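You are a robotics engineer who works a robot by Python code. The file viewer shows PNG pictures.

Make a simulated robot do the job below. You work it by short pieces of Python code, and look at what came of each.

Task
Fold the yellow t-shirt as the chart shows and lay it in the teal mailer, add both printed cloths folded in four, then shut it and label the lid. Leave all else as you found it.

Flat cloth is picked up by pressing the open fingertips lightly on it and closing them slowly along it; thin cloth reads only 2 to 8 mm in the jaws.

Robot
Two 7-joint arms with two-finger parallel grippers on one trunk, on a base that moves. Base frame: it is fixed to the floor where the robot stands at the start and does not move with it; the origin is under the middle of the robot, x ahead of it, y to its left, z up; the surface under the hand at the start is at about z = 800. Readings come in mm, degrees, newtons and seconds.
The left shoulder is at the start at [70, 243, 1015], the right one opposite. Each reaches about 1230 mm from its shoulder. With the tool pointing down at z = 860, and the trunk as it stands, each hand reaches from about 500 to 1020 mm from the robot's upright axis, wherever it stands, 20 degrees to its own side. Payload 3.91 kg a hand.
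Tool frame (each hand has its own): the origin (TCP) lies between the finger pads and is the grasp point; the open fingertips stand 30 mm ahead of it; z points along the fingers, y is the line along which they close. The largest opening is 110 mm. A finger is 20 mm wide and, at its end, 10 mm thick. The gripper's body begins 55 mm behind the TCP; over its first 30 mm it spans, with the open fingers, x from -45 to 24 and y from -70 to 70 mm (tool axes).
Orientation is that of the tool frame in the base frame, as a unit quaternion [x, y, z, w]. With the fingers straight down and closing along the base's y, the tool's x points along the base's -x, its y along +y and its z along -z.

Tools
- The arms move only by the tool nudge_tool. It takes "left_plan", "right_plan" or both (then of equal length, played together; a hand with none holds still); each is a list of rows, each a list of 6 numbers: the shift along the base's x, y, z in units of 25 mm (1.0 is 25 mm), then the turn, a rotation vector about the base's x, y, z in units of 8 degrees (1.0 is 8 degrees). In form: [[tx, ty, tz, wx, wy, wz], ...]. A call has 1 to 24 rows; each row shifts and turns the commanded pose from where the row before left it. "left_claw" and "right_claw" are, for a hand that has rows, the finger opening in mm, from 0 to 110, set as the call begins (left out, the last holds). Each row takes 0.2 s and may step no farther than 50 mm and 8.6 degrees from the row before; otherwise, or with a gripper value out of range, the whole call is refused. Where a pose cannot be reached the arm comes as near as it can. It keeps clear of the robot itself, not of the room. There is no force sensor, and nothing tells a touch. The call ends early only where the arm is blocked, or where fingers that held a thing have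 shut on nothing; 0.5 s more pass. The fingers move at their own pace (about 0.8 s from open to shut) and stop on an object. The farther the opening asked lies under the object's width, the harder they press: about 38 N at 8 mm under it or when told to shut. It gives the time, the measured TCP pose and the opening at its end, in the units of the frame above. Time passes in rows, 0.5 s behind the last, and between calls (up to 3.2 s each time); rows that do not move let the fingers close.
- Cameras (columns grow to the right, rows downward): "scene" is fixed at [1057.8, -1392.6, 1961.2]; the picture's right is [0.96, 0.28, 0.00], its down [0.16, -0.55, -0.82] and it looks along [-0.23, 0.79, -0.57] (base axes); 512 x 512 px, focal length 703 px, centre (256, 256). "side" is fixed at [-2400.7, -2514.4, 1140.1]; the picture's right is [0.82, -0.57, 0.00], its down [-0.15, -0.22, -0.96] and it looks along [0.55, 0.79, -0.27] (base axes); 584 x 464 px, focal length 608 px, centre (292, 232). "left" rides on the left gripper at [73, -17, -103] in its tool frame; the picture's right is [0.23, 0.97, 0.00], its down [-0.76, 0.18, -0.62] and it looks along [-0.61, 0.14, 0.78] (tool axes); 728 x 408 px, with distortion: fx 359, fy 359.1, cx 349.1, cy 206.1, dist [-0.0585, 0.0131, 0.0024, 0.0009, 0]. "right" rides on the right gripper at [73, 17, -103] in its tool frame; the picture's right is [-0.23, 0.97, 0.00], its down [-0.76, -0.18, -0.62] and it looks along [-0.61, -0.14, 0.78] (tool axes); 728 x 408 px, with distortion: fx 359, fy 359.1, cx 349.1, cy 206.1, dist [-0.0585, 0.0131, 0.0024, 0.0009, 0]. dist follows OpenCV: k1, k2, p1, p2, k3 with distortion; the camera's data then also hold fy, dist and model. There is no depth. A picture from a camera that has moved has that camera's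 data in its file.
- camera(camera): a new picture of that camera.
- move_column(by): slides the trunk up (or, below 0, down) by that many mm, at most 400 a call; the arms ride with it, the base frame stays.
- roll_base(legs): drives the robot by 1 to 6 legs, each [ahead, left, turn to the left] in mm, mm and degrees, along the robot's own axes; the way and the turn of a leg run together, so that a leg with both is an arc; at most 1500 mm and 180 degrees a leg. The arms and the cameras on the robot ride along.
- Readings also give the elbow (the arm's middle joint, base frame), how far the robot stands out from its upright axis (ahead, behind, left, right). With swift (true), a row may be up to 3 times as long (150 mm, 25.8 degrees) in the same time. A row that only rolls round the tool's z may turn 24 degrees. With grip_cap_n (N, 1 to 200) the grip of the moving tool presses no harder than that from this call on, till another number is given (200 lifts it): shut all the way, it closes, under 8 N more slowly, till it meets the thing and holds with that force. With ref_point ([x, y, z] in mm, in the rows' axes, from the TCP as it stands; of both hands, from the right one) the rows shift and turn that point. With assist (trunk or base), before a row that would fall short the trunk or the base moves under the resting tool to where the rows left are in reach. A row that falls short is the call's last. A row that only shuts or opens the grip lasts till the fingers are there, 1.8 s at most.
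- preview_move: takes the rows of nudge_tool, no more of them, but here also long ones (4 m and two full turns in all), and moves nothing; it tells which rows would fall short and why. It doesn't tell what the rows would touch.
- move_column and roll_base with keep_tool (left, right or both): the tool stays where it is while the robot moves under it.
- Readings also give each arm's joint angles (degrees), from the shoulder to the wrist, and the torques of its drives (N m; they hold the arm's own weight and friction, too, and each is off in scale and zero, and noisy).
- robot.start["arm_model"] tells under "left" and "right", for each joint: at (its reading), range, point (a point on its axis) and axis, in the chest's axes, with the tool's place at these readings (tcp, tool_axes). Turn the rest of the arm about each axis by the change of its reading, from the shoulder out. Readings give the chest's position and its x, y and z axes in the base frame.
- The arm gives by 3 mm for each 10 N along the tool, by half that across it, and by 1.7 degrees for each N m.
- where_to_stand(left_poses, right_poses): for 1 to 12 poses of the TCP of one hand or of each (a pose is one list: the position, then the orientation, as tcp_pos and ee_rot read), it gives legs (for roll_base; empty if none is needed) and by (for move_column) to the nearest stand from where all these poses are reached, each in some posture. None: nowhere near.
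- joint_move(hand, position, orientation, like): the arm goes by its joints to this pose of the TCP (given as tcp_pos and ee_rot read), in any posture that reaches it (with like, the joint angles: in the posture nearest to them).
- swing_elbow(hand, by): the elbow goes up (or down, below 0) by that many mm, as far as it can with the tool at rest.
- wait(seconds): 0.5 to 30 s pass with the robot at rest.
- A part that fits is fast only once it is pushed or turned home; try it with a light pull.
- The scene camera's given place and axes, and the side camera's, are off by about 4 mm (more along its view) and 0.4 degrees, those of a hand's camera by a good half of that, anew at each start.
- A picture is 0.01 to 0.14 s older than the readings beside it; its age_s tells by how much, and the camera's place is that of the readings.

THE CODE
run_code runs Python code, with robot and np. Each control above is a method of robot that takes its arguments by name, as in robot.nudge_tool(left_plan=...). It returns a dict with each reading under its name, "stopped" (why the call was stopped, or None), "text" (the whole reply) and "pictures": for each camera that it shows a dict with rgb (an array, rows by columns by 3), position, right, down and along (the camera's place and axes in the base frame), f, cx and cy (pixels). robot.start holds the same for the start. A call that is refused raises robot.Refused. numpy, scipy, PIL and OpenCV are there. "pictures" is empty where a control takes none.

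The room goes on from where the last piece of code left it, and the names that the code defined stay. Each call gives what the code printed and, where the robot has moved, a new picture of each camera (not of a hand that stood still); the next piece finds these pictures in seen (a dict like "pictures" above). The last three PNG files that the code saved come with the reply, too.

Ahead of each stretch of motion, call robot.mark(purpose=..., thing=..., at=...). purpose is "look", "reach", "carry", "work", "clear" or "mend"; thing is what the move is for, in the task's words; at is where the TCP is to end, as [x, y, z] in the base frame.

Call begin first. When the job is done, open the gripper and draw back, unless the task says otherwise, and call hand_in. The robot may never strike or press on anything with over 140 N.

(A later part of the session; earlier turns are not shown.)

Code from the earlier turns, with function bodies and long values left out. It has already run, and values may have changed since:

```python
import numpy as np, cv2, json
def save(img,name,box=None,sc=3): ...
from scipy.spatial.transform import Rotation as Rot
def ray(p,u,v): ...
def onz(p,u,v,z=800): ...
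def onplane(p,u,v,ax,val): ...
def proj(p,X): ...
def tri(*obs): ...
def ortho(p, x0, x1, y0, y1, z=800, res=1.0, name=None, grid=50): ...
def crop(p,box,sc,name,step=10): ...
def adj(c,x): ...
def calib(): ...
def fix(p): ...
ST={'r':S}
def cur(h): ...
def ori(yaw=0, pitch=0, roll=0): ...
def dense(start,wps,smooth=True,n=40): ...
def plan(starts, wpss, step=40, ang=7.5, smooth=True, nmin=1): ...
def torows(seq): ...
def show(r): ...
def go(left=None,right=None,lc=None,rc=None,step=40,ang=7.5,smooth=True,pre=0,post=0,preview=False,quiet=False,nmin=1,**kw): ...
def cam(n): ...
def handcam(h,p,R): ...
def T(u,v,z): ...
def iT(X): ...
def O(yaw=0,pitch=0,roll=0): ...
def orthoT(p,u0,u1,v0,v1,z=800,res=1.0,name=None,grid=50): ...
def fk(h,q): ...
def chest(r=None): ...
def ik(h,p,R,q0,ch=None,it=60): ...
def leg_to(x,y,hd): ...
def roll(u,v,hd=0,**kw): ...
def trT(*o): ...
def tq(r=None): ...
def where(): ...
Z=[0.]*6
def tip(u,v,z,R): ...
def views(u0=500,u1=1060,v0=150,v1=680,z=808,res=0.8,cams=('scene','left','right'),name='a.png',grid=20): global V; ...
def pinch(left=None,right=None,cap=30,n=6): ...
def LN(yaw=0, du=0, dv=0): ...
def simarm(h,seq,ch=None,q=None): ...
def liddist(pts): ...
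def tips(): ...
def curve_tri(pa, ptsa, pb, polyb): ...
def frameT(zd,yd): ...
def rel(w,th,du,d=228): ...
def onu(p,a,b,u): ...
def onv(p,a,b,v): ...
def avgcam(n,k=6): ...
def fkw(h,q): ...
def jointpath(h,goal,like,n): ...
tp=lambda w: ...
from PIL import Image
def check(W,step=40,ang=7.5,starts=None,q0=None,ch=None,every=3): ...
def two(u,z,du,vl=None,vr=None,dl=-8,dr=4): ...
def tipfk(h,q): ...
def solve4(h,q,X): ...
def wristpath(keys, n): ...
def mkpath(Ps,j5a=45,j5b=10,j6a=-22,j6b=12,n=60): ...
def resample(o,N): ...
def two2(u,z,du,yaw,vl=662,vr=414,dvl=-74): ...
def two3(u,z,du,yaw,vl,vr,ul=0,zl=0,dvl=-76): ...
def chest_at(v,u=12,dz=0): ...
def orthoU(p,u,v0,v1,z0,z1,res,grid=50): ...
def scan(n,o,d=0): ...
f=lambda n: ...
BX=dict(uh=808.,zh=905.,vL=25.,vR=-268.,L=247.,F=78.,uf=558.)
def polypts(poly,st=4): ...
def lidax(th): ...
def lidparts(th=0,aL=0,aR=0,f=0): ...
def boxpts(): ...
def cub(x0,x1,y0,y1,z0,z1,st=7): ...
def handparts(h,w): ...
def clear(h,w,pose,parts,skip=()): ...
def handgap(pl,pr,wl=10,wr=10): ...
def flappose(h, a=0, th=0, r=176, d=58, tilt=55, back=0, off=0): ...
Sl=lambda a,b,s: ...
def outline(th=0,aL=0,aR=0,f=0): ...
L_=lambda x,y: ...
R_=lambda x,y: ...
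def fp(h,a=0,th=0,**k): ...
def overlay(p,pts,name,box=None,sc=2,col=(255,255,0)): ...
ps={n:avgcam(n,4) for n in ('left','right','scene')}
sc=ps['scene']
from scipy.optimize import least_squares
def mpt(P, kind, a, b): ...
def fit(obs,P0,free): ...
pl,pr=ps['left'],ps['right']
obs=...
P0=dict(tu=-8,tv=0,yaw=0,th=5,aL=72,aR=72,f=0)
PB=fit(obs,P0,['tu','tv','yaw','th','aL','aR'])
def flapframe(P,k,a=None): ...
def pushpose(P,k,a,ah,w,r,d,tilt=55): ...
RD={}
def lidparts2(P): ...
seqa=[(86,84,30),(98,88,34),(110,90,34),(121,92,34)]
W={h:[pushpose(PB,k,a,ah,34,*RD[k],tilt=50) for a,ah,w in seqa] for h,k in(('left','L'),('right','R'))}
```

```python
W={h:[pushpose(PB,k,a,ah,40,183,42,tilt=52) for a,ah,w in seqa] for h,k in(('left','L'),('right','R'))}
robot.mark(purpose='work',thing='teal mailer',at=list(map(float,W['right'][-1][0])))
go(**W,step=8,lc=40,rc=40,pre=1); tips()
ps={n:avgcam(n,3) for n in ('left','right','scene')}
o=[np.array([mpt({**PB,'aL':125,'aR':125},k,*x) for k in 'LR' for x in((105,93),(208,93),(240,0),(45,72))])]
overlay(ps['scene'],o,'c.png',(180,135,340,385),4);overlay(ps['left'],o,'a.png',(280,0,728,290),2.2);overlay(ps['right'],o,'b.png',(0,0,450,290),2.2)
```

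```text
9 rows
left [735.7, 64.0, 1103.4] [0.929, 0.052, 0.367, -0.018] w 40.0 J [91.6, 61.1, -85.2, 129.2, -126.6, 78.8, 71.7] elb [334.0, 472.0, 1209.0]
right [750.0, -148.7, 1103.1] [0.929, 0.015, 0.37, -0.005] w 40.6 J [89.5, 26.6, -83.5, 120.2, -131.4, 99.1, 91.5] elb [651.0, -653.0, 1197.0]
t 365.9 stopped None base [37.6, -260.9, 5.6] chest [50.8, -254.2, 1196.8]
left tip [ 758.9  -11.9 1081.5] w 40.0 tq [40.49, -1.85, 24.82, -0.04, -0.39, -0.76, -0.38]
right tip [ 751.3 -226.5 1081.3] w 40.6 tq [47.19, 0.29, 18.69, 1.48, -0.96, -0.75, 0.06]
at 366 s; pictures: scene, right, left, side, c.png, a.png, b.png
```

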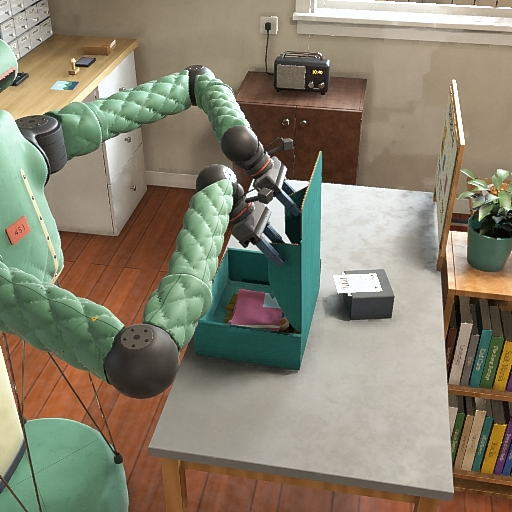

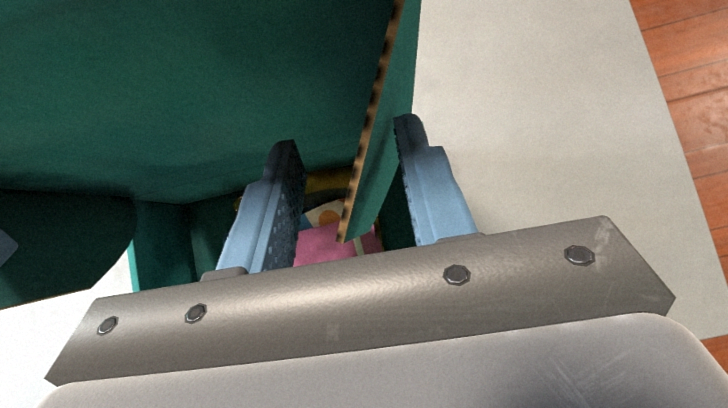

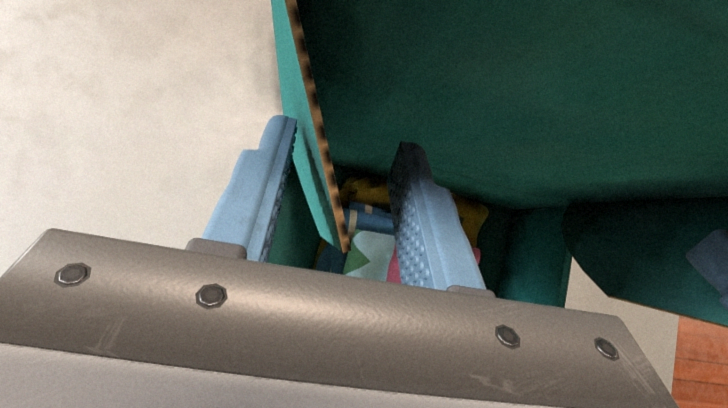

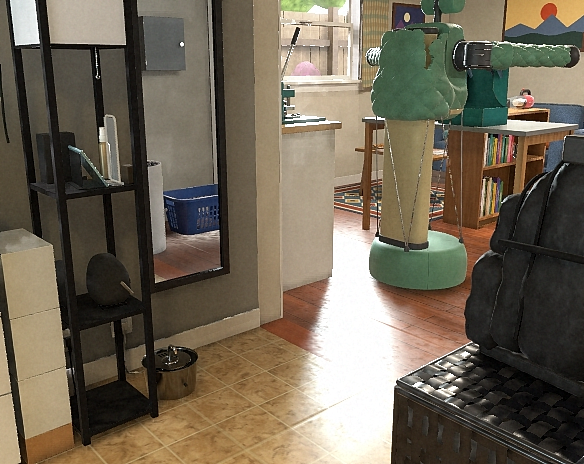

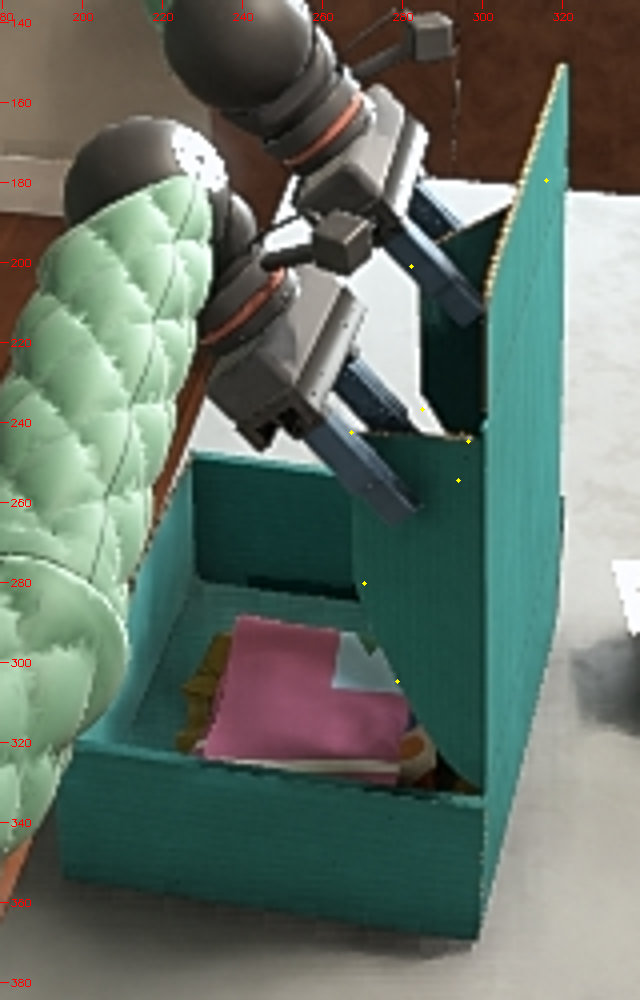

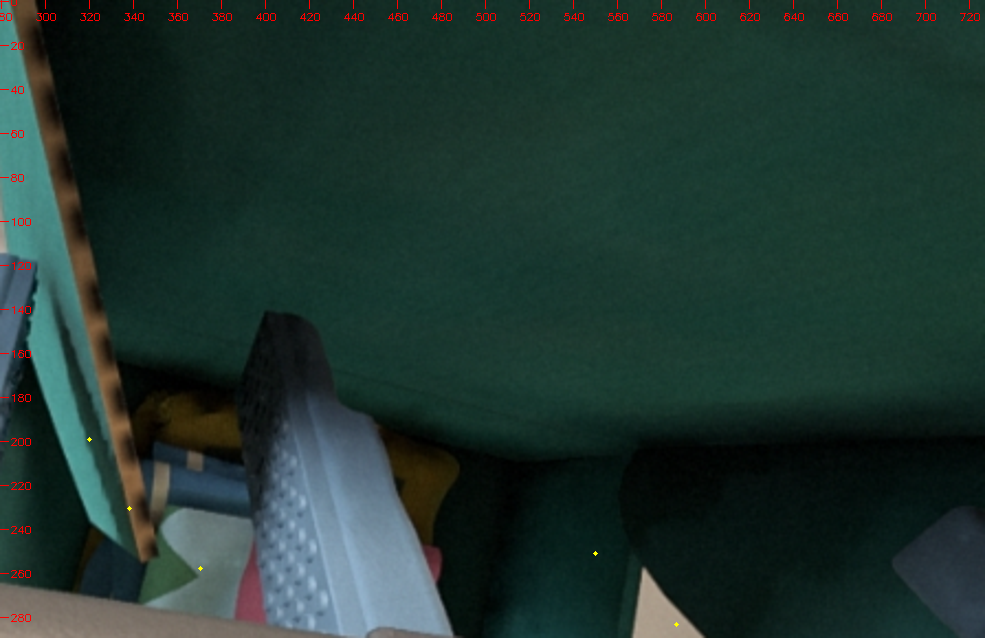

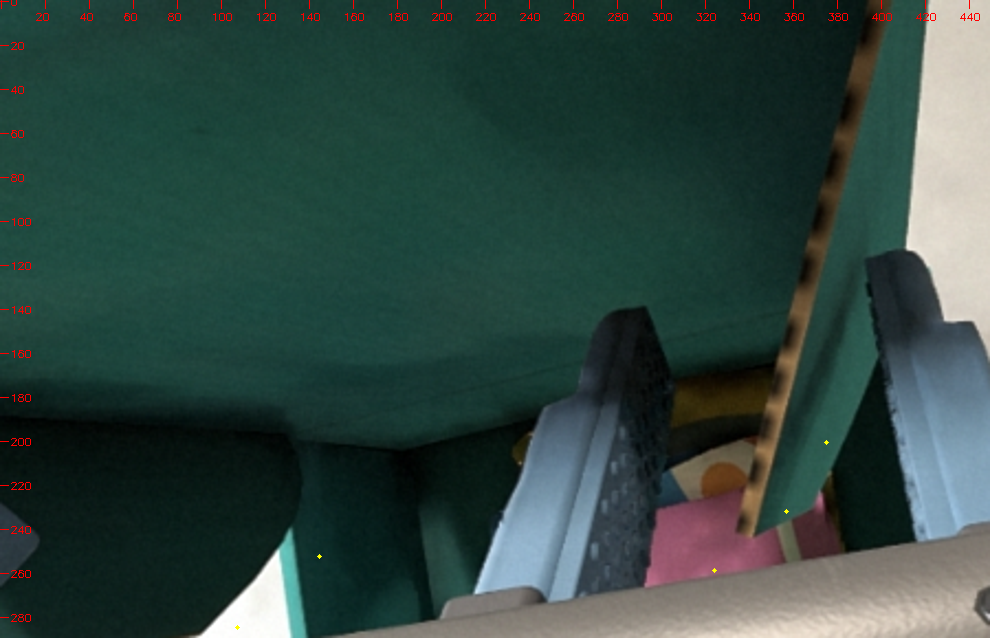

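```python
robot.mark(purpose='clear',thing='teal mailer',at=list(map(float,cur('right')[0])))
r=robot.nudge_tool(left_plan=[Z]*2,right_plan=[Z]*2,left_claw=88,right_claw=88);ST['r']=r;tips()
for _ in range(10): cam('side')
ps={n:avgcam(n,3) for n in ('left','right','scene')}
o=[np.array([mpt({**PB,'aL':90,'aR':90,'th':2},k,*x) for k in 'LR' for x in((105,93),(208,93),(240,0),(45,72))])]
overlay(ps['scene'],o,'c.png',(180,135,340,385),4);overlay(ps['left'],o,'a.png',(150,0,728,290),1.8);overlay(ps['right'],o,'b.png',(0,0,560,290),1.8)
```

```text
left tip [ 758.6  -12.7 1082.3] w 88.6 tq [40.47, -1.24, 23.76, -1.0, -0.69, -0.19, -0.28]
right tip [ 751.3 -225.5 1082.1] w 88.0 tq [45.96, 1.89, 18.79, 1.14, -1.07, -0.19, 0.01]
at 367 s; pictures: scene, right, left, side, c.png, a.png, b.png
```

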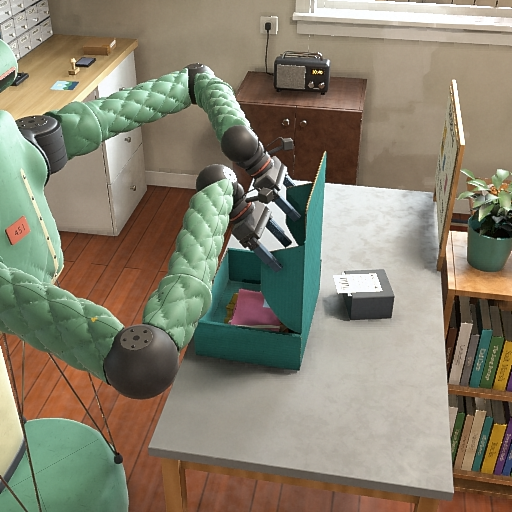

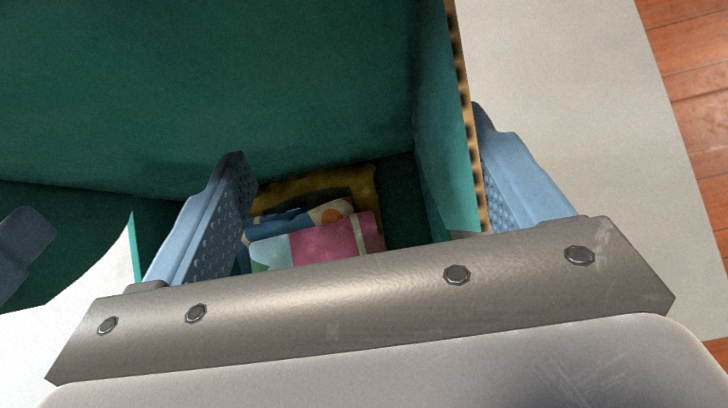

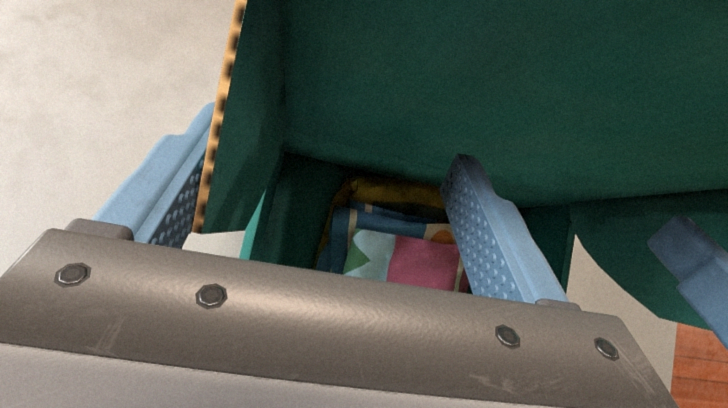

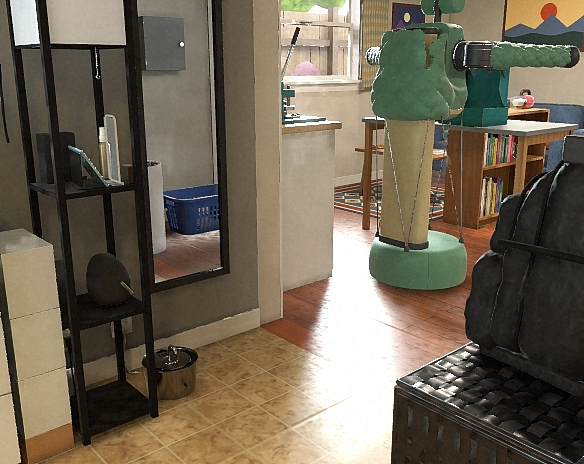

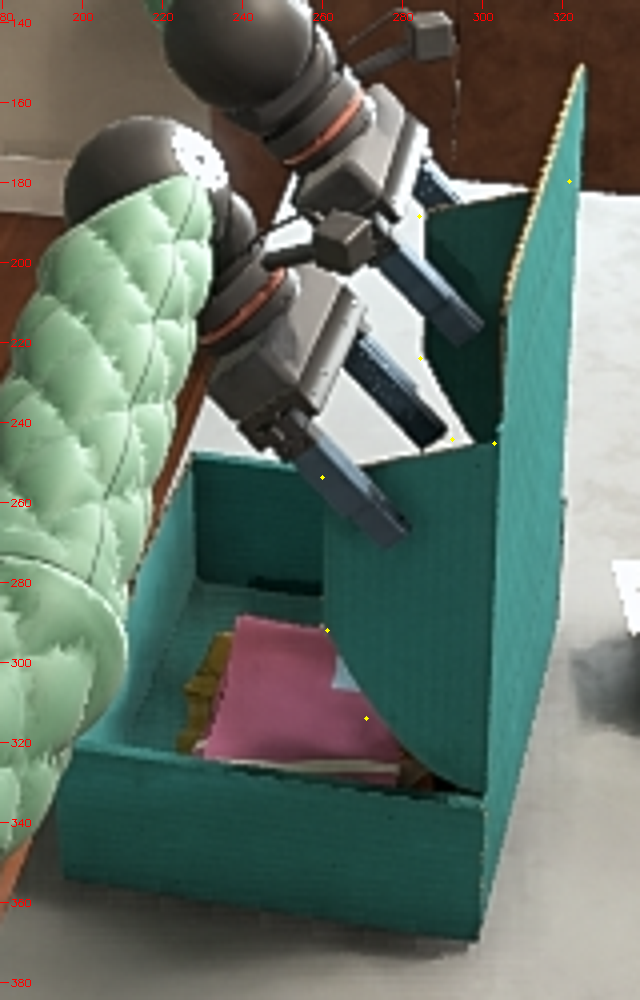

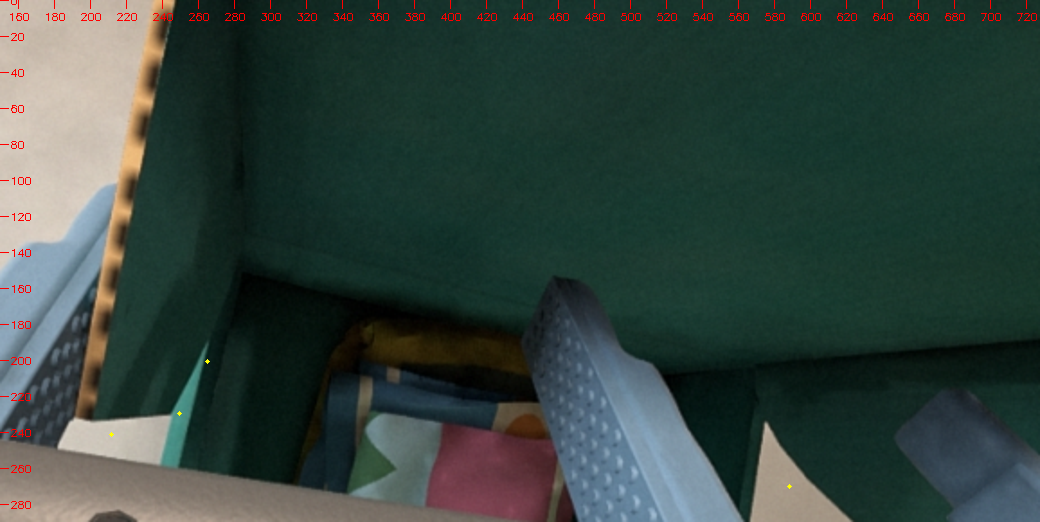

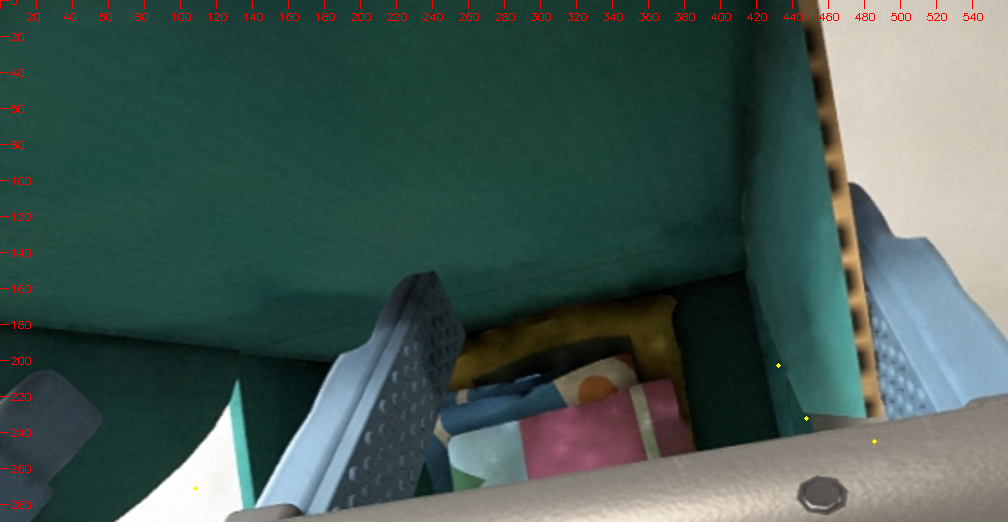

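```python
ps={n:avgcam(n,6) for n in ('left','right','scene')}
pl,pr,sc=ps['left'],ps['right'],ps['scene']
crop(pl,(140,80,300,260),6,'a.png');crop(pr,(420,80,580,260),6,'b.png')
obs=[(sc,(286,187),('L',208,93)),(sc,(286,223),('L',105,93)),(sc,(260.5,291),('R',105,93)),(sc,(304,244),('R',240,0)),
(sc,(195.5,354.5),('B',(557,-278,801),0)),(sc,(298.5,368),('B',(811,-278,801),0)),(sc,(227,248),('B',(557,38,903),0)),(sc,(324.5,150.5),('F',76,23)),
(pl,(199,232),('L',208,93)),(pl,(241,3),[('L',240,0),('L',208,93)]),(pl,(247,230),('L',105,93)),
(pr,(484,231),('R',208,93)),(pr,(450,3),[('R',240,0),('R',208,93)]),(pr,(445,229),('R',105,93))]
PB=fit(obs,{**PB,'aL':88,'aR':88,'th':1},['tu','tv','yaw','th','aL','aR'])
for h,k in(('left','L'),('right','R')):
    p,R=cur(h)
    for x in((208,93),(224,46),(190,60)): print(h,x,(R.as_matrix().T@(T(*mpt(PB,k,*x))-p)).round(1))
    pp=ps[h];px=(199,232) if h=='left' else (484,231);X=onz(pp,*px,mpt(PB,k,208,93)[2]);print('  corner by ray',(R.as_matrix().T@(X-p)).round(1))
```

```text
a.png box (140, 80, 300, 260) scale 6
b.png box (420, 80, 580, 260) scale 6
{'tu': -4.7, 'tv': 2.2, 'yaw': -1.4, 'th': 0.5, 'aL': 87.3, 'aR': 90.4, 'f': 0.0} res [-0.5  0.1 -1.3 -0.6  1.6  0.4  1.6  1.7  0.1 -0.7  1.1  1.  -1.3 -0.6  0.2 -1.6  0.2  0.2  6.6 -4.5 -0.9 -0.1  0.2 -6.2  2.1  0.4]
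left (208, 93) [-12.9 -45.3 -20.5]
left (224, 46) [ 32.4 -41.8  -0.7]
left (190, 60) [ -0.8 -43.   15. ]
  corner by ray [-12.9 -45.4 -20.5]
right (208, 93) [-10.8  41.5 -19.1]
right (224, 46) [34.5 39.9  1.1]
right (190, 60) [ 1.1 40.5 16.6]
  corner by ray [-10.8  41.6 -19. ]
at 367 s; pictures: a.png, b.png
```

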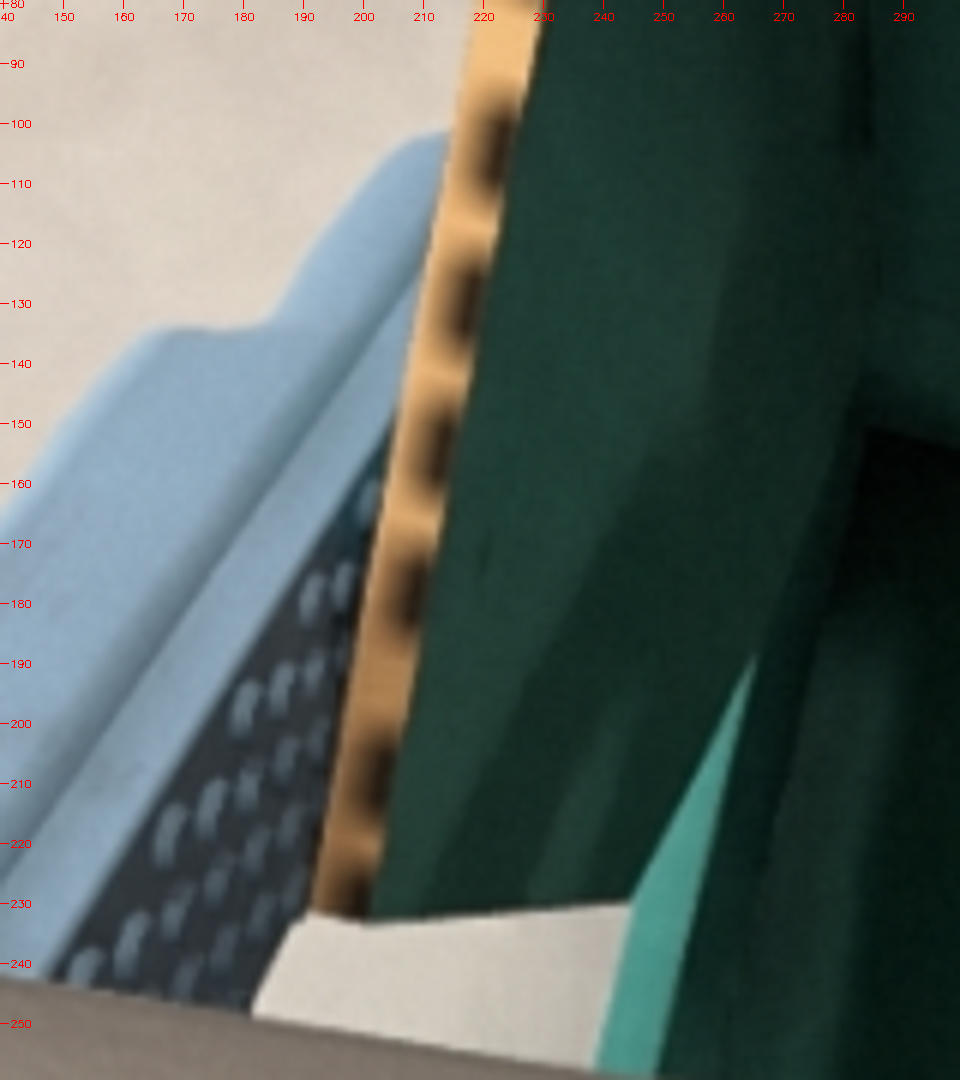

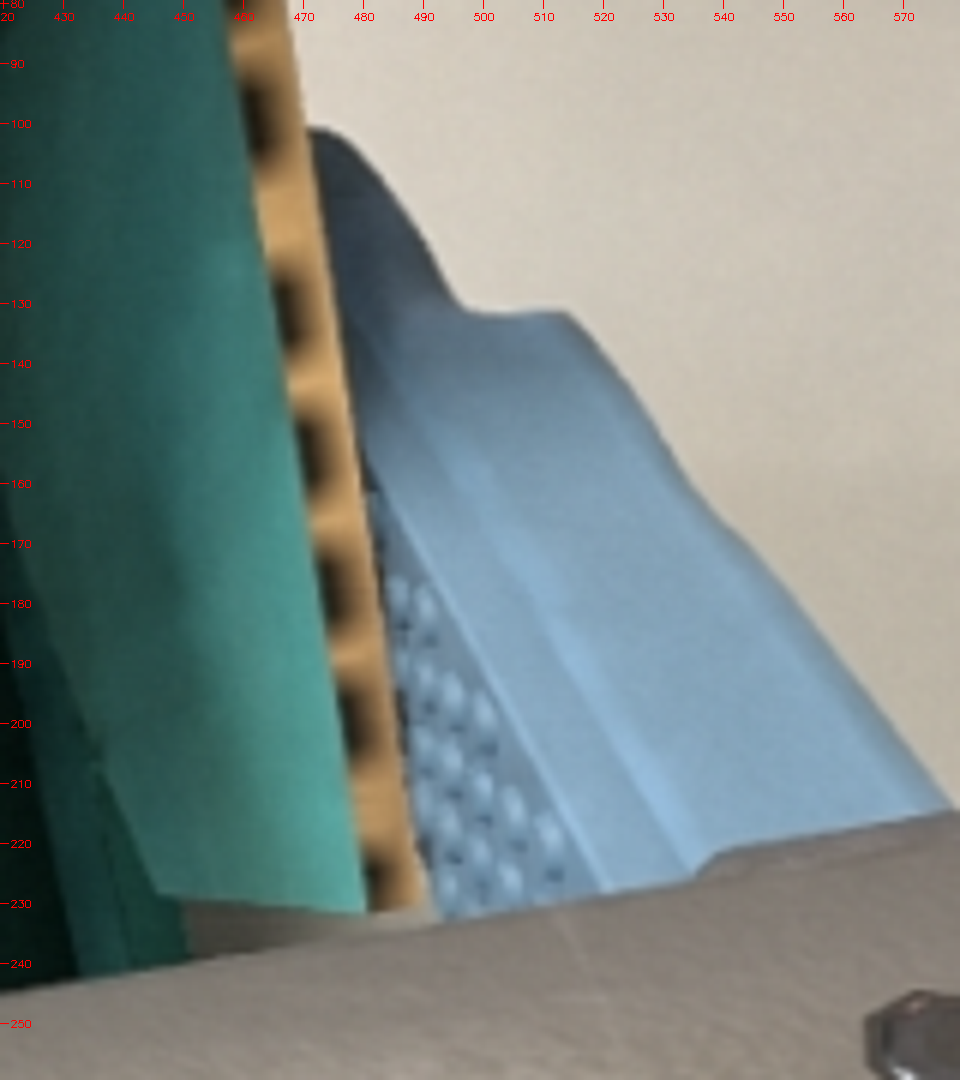

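```python
def Pq(**k): return {**PB,**k}
def holdR(th,a=96): return pushpose(Pq(th=th),'R',a,a,3,183,64,tilt=55)
def holdL(th,a=99,ah=None,tilt=57):
    ah=92-24*min(1,th/34) if ah is None else ah
    return pushpose(Pq(th=th),'L',a,ah,36,181,56,tilt=tilt)
ths=[0.5,10,20,30,39]
W={'left':[holdL(t) for t in ths],'right':[holdR(t) for t in ths]}
for t,a,b in zip(ths,W['left'],W['right']):
    pa=lidparts2(Pq(th=t,aL=99,aR=96));print(t,clear('left',36,a,pa,'L'),clear('right',3,b,pa,'R'),handgap(a,b,36,3))
for f_ in(0,30,60,80,95,106):
    pa=lidparts2(Pq(th=39,aL=90,aR=96,f=f_));print('f',f_,clear('right',3,W['right'][-1],{'front':pa['front']},''))
seq,res=check(W,step=16,every=4)
pv=go(**W,step=16,preview=True)
```

```text
0.5 {'body': 43, 'fing': 46} {'body': 49, 'fing': 54} 108
10 {'body': 43, 'fing': 47} {'body': 49, 'fing': 54} 120
20 {'body': 42, 'fing': 46} {'body': 49, 'fing': 54} 124
30 {'body': 40, 'fing': 45} {'body': 49, 'fing': 54} 129
39 {'body': 39, 'fing': 44} {'body': 49, 'fing': 54} 132
f 0 {'body': 56, 'fing': 79}
f 30 {'body': 28, 'fing': 79}
f 60 {'body': 28, 'fing': 46}
f 80 {'body': 11, 'fing': 25}
f 95 {'body': 25, 'fing': 13}
f 106 {'body': 39, 'fing': 7}
left 13 maxerr 28.8 min lid 181
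   0 [  92.   61.  -87.  128. -126.   78.   71.] elb [ 387.  435. 1209.] wr [ 608.  -12. 1243.]
   4 [  92.   64.  -87.  130. -122.   76.   65.] elb [ 356.  455. 1208.] wr [ 588.   13. 1243.]
   8 [  86.   73.  -90.  141. -145.   63.   64.] elb [ 285.  488. 1182.] wr [ 504.   38. 1170.]
   12 [  44.   76.  -60.  144. -164.   55.   62.] elb [ 215.  501. 1092.] wr [ 453.   61. 1075.]
   12 [  44.   76.  -60.  144. -164.   55.   62.] elb [ 215.  501. 1092.] wr [ 453.   61. 1075.]
right 13 maxerr 0.15 min lid 199
   0 [  89.   27.  -84.  119. -132.   98.   91.] elb [ 581. -714. 1193.] wr [ 601. -216. 1242.]
   4 [  88.   30.  -83.  124. -130.  101.   95.] elb [ 569. -740. 1189.] wr [ 569. -242. 1240.]
   8 [  87.   29.  -92.  133. -150.  106.  104.] elb [ 572. -733. 1173.] wr [ 486. -240. 1163.]
   12 [  98.   21. -116.  137. -164.  111.  125.] elb [ 595. -669. 1257.] wr [ 427. -238. 1066.]
   12 [  98.   21. -116.  137. -164.  111.  125.] elb [ 595. -669. 1257.] wr [ 427. -238. 1066.]
12 rows; left hand would fall short: row 11, 12 (row 11: joint 4, 5 at its end (1 is at the shoulder); short by 9.0 mm and 2.0 degrees; the last pose is in reach with the trunk moved by 50.0 mm; with assist the robot looks for a place from which the rows are in reach)
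at 367 s; pictures: scene, side
```

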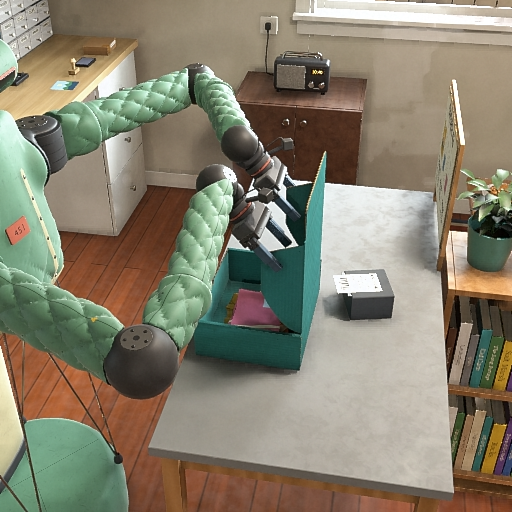

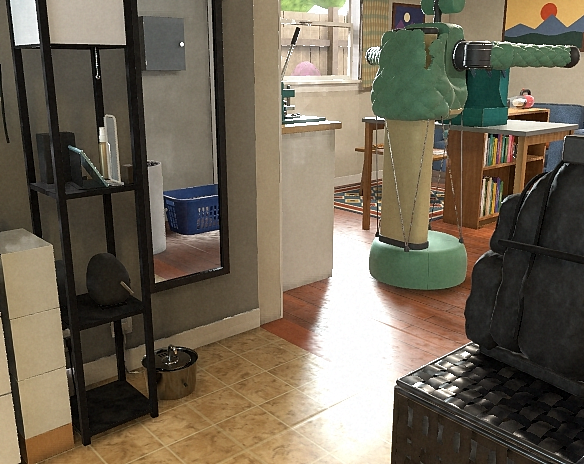

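```python
import inspect
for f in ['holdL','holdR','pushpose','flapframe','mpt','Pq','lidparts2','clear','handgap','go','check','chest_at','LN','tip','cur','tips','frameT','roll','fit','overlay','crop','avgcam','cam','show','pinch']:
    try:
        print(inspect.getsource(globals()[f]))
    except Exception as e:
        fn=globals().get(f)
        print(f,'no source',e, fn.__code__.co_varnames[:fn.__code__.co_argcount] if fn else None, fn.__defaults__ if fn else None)
print(BX,PB)
print(tips())
```

```text
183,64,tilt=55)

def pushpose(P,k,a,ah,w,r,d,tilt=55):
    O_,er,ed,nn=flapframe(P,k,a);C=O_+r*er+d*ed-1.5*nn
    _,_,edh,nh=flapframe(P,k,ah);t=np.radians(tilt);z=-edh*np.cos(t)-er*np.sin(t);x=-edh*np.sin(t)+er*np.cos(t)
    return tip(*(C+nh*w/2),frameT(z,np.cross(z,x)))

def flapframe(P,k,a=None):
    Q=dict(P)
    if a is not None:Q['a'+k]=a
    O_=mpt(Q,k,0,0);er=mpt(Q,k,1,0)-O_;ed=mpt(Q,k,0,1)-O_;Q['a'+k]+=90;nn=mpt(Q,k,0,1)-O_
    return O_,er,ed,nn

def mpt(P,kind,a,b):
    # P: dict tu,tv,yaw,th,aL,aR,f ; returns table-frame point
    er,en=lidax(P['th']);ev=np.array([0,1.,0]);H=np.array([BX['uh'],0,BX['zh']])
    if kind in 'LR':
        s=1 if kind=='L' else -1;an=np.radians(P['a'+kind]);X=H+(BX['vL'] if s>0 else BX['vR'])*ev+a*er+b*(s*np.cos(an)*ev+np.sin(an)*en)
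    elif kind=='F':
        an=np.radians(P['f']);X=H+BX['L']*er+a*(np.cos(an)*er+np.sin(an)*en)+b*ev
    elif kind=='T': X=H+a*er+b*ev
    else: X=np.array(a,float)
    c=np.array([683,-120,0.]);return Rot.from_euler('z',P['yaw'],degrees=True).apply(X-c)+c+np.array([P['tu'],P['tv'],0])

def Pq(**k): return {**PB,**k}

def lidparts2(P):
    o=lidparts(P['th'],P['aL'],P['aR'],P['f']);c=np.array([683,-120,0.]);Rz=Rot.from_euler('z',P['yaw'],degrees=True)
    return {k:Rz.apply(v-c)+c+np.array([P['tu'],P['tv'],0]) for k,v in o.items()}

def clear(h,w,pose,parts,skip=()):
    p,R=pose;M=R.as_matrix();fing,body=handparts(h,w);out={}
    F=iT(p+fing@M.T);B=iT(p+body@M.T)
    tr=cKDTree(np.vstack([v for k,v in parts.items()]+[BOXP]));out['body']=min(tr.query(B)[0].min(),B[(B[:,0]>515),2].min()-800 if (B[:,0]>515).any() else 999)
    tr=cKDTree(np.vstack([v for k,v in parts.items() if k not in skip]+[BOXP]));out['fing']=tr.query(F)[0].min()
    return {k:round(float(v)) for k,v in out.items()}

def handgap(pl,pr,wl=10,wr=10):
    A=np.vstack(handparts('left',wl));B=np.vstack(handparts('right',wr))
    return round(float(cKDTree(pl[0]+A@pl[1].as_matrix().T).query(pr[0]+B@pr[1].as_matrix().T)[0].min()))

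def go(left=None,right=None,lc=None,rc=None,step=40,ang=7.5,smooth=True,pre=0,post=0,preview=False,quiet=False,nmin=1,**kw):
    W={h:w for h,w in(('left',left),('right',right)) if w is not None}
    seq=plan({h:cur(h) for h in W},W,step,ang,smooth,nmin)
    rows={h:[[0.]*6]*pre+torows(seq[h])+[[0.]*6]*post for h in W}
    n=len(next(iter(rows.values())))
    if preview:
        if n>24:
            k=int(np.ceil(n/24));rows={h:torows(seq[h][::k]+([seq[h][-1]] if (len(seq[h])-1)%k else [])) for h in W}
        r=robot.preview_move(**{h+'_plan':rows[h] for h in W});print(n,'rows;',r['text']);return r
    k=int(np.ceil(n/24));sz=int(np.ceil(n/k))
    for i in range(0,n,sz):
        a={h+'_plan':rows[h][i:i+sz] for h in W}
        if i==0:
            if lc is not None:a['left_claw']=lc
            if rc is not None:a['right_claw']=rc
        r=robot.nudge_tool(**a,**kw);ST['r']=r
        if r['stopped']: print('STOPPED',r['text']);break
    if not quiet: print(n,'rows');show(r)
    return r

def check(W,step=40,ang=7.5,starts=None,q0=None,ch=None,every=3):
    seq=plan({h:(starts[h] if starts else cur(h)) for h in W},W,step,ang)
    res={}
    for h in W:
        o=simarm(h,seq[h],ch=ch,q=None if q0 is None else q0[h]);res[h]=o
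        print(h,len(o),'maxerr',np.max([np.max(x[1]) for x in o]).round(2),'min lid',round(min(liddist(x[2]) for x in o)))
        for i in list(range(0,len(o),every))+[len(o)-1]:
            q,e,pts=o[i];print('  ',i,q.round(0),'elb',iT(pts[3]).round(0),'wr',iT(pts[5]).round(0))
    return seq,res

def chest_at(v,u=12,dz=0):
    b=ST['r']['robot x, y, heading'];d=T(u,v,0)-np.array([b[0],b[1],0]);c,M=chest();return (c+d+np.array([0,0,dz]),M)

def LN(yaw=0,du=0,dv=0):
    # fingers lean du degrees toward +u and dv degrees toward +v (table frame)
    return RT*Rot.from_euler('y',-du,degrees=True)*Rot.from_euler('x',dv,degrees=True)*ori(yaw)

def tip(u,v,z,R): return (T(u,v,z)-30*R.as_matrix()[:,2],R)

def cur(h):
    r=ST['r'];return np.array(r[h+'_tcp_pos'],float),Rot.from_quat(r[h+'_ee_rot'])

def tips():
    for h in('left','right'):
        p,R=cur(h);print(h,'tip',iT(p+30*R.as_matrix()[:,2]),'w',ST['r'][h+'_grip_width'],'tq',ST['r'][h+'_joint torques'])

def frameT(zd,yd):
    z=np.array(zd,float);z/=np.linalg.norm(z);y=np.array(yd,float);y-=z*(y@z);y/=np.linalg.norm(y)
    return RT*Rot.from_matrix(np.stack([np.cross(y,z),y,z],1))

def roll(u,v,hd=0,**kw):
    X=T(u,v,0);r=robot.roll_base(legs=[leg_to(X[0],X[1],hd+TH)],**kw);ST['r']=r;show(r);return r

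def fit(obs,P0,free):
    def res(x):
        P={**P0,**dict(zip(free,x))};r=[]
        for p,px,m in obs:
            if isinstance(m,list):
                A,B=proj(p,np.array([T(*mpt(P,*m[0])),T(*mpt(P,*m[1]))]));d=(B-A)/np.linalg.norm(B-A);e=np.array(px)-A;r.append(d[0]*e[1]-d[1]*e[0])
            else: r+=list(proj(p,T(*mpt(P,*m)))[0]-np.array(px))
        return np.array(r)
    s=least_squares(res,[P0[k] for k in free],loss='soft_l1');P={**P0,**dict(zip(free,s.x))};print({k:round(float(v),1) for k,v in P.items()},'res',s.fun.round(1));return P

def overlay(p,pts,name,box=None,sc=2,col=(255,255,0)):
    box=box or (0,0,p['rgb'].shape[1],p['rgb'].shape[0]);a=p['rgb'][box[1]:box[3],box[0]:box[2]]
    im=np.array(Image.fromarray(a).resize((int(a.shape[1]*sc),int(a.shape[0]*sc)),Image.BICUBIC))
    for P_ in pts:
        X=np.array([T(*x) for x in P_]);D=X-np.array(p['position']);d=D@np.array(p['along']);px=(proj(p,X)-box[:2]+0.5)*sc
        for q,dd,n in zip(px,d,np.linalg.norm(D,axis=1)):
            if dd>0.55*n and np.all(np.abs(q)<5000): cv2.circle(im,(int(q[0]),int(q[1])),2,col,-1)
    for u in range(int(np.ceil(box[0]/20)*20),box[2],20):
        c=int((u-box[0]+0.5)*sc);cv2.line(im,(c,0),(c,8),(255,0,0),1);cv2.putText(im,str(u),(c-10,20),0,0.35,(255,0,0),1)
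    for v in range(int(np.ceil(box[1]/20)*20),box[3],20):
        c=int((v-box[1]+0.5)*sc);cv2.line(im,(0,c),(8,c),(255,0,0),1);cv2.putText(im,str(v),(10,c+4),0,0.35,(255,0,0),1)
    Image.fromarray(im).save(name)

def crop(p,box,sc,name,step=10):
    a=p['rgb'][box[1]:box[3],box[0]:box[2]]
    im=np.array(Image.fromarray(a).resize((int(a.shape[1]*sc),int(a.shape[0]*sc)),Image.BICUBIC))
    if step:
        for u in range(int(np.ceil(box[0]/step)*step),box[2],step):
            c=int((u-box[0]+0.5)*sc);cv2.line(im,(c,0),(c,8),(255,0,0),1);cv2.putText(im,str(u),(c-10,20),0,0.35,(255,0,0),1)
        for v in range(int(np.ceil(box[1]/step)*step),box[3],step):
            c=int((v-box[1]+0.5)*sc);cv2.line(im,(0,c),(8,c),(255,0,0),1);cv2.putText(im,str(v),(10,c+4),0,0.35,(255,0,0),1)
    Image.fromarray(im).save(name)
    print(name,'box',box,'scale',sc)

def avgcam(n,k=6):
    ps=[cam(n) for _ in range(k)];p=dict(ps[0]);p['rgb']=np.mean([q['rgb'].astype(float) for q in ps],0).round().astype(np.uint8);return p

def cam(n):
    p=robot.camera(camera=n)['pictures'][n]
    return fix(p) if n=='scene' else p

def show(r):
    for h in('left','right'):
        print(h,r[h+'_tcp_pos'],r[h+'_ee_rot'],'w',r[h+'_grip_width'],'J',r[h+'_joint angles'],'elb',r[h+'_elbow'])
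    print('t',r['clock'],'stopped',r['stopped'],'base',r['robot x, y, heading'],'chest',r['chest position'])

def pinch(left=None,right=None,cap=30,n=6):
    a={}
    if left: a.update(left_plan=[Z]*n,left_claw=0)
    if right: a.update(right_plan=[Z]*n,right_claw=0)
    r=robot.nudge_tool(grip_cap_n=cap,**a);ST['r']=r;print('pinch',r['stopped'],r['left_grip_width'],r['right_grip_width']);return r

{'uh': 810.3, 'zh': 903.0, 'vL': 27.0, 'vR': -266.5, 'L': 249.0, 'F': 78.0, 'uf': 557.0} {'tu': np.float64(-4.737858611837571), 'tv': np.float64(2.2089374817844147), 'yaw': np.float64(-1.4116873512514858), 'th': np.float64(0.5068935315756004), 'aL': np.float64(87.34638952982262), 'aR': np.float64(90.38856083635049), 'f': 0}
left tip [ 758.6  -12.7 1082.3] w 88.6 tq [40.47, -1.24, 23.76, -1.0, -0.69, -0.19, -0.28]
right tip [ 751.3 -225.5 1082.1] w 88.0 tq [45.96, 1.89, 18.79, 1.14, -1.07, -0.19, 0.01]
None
at 367 s; pictures: none, as the robot has not moved
```

```python
show(ST['r'])
pS=avgcam('scene');pL=avgcam('left',3);pR=avgcam('right',3)
crop(pS,(60,60,330,330),3.5,'s.png',20)
Image.fromarray(np.vstack([pL['rgb'],pR['rgb']])).save('lr.png')
pD=avgcam('side');Image.fromarray(pD['rgb']).resize((1168,928),Image.BICUBIC).save('d.png')
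```

```text
left [735.5, 63.3, 1104.2] [0.929, 0.05, 0.366, -0.017] w 88.6 J [92.6, 61.1, -86.3, 129.1, -126.1, 78.3, 71.7] elb [334.0, 472.0, 1213.0]
right [749.9, -148.0, 1103.9] [0.929, 0.017, 0.369, -0.009] w 88.0 J [89.4, 26.7, -83.3, 120.1, -131.3, 98.6, 91.2] elb [650.0, -654.0, 1196.0]
t 367.2 stopped None base [37.6, -260.9, 5.5] chest [50.4, -254.4, 1196.4]
s.png box (60, 60, 330, 330) scale 3.5
at 367 s; pictures: s.png, lr.png, d.png
```

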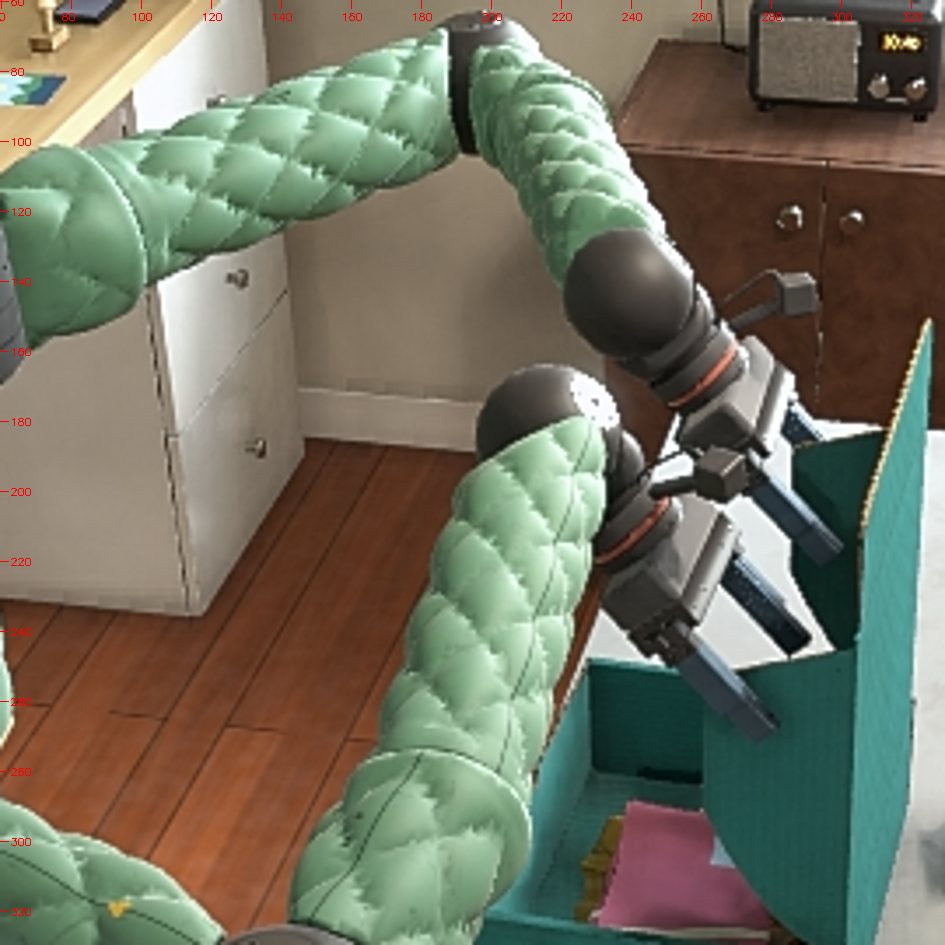

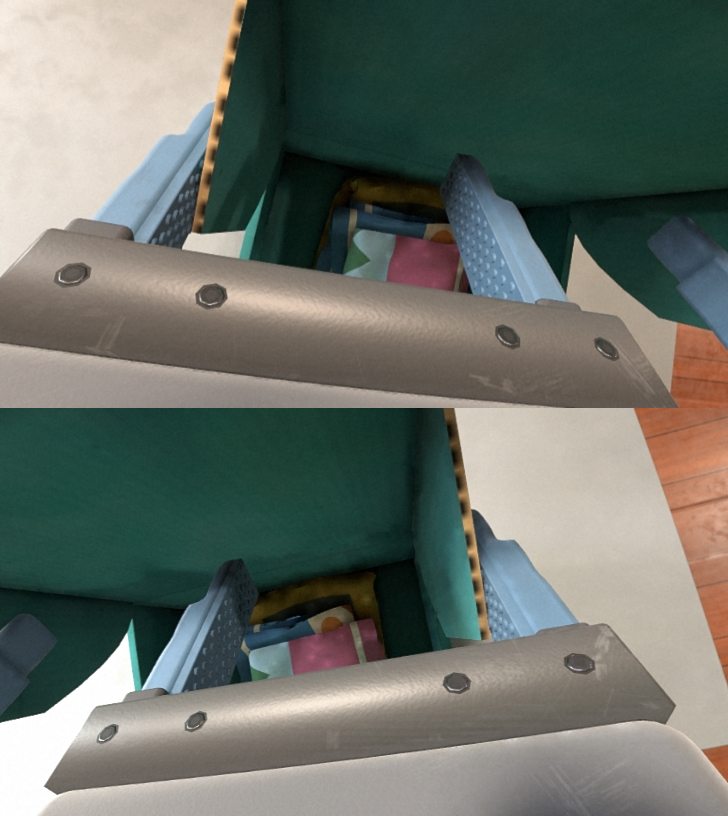

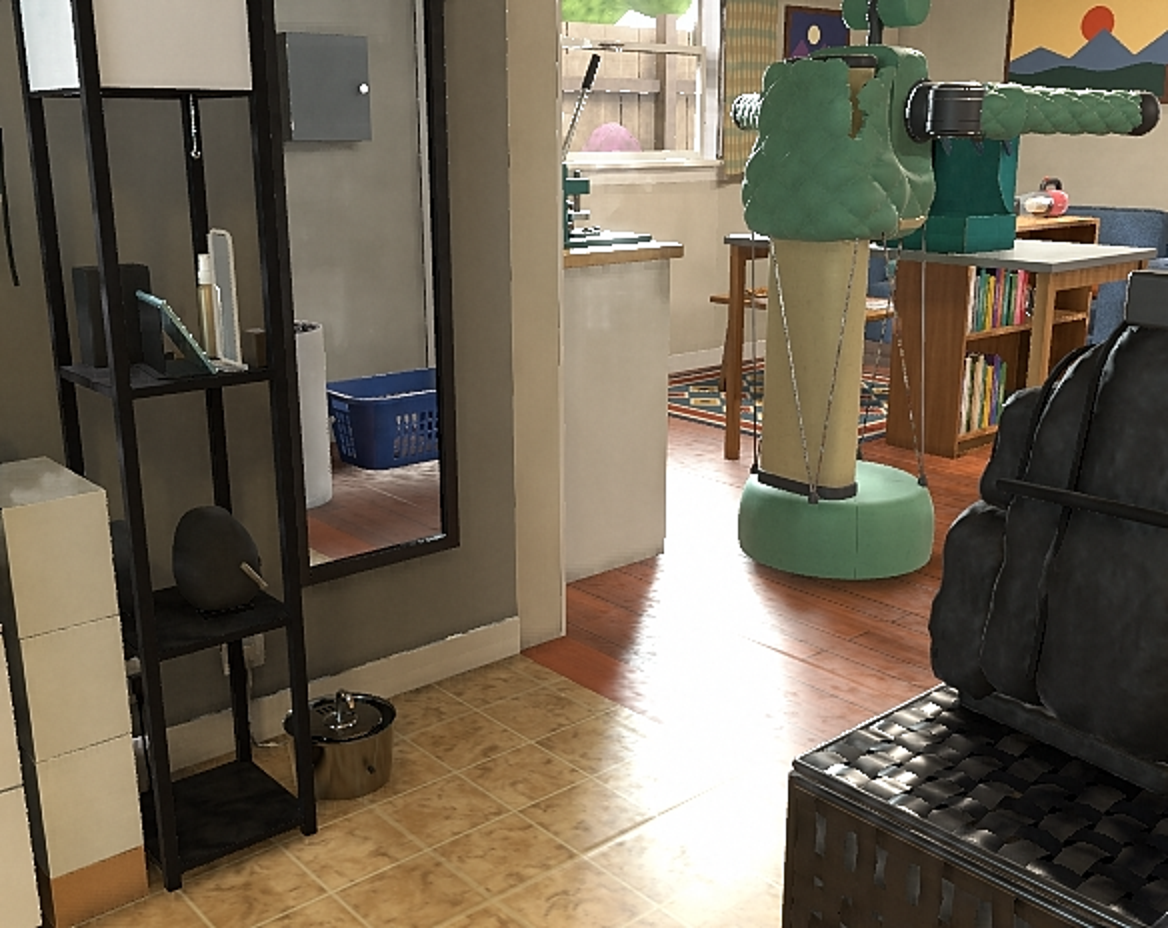

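```python
for h in('left','right'):
    m=robot.start['arm_model'][h]
    print(h,[ (j['range']) for j in (m['joints'] if 'joints' in m else m.values() if False else m['joints'])] if 'joints' in m else m)
Image.fromarray(pS['rgb']).resize((1280,1280),Image.BICUBIC).save('s.png')
```

```text
left {'at': [99.71, 48.87, -85.89, 110.53, 99.61, -98.26, 62.5], 'range': [[-66.0, 170.0], [-23.0, 147.0], [-147.0, 147.0], [2.0, 144.0], [-164.0, 164.0], [-115.0, 115.0], [-172.0, 172.0]], 'point': [[60.6, 156.3, 1.2], [60.6, 242.9, 1.2], [165.6, 365.1, 20.1], [437.6, 626.0, 71.9], [542.0, 503.3, 102.6], [695.9, 205.0, 153.7], [696.9, 205.1, 98.7]], 'axis': [[0.0, -1.0, 0.0004], [-0.1778, 0.0004, 0.9841], [-0.6473, -0.7533, -0.1166], [0.2305, -0.0475, -0.9719], [-0.4534, 0.8785, -0.1505], [-0.8874, -0.4607, -0.016], [-0.0175, -0.0012, 0.9998]], 'slides': [False, False, False, False, False, False, False], 'tcp': [699.2, 205.3, -36.3], 'tool_axes': [[-0.9998, 0.0012, -0.0175], [0.0011, 1.0, 0.0012], [0.0175, 0.0012, -0.9998]]}
right {'at': [109.59, 55.4, -92.05, 112.52, 105.36, -98.43, 58.07], 'range': [[-66.0, 170.0], [-23.0, 147.0], [-147.0, 147.0], [2.0, 144.0], [-164.0, 164.0], [-115.0, 115.0], [-172.0, 172.0]], 'point': [[60.6, -155.4, 1.4], [60.6, -242.1, 1.4], [147.1, -375.6, 33.2], [378.1, -666.1, 116.5], [490.7, -552.2, 151.5], [667.4, -267.2, 204.2], [668.4, -267.2, 149.2]], 'axis': [[0.0, -1.0, 0.0004], [0.344, -0.0004, -0.939], [0.5331, -0.8231, 0.1957], [-0.3161, 0.0207, 0.9485], [0.5207, 0.8395, 0.1552], [0.8485, -0.529, 0.015], [0.0173, -0.0006, -0.9999]], 'slides': [False, False, False, False, False, False, False], 'tcp': [670.7, -267.3, 14.2], 'tool_axes': [[-0.9999, 0.0001, -0.0173], [0.0001, 1.0, -0.0006], [0.0173, -0.0006, -0.9999]]}
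at 367 s; pictures: s.png
```

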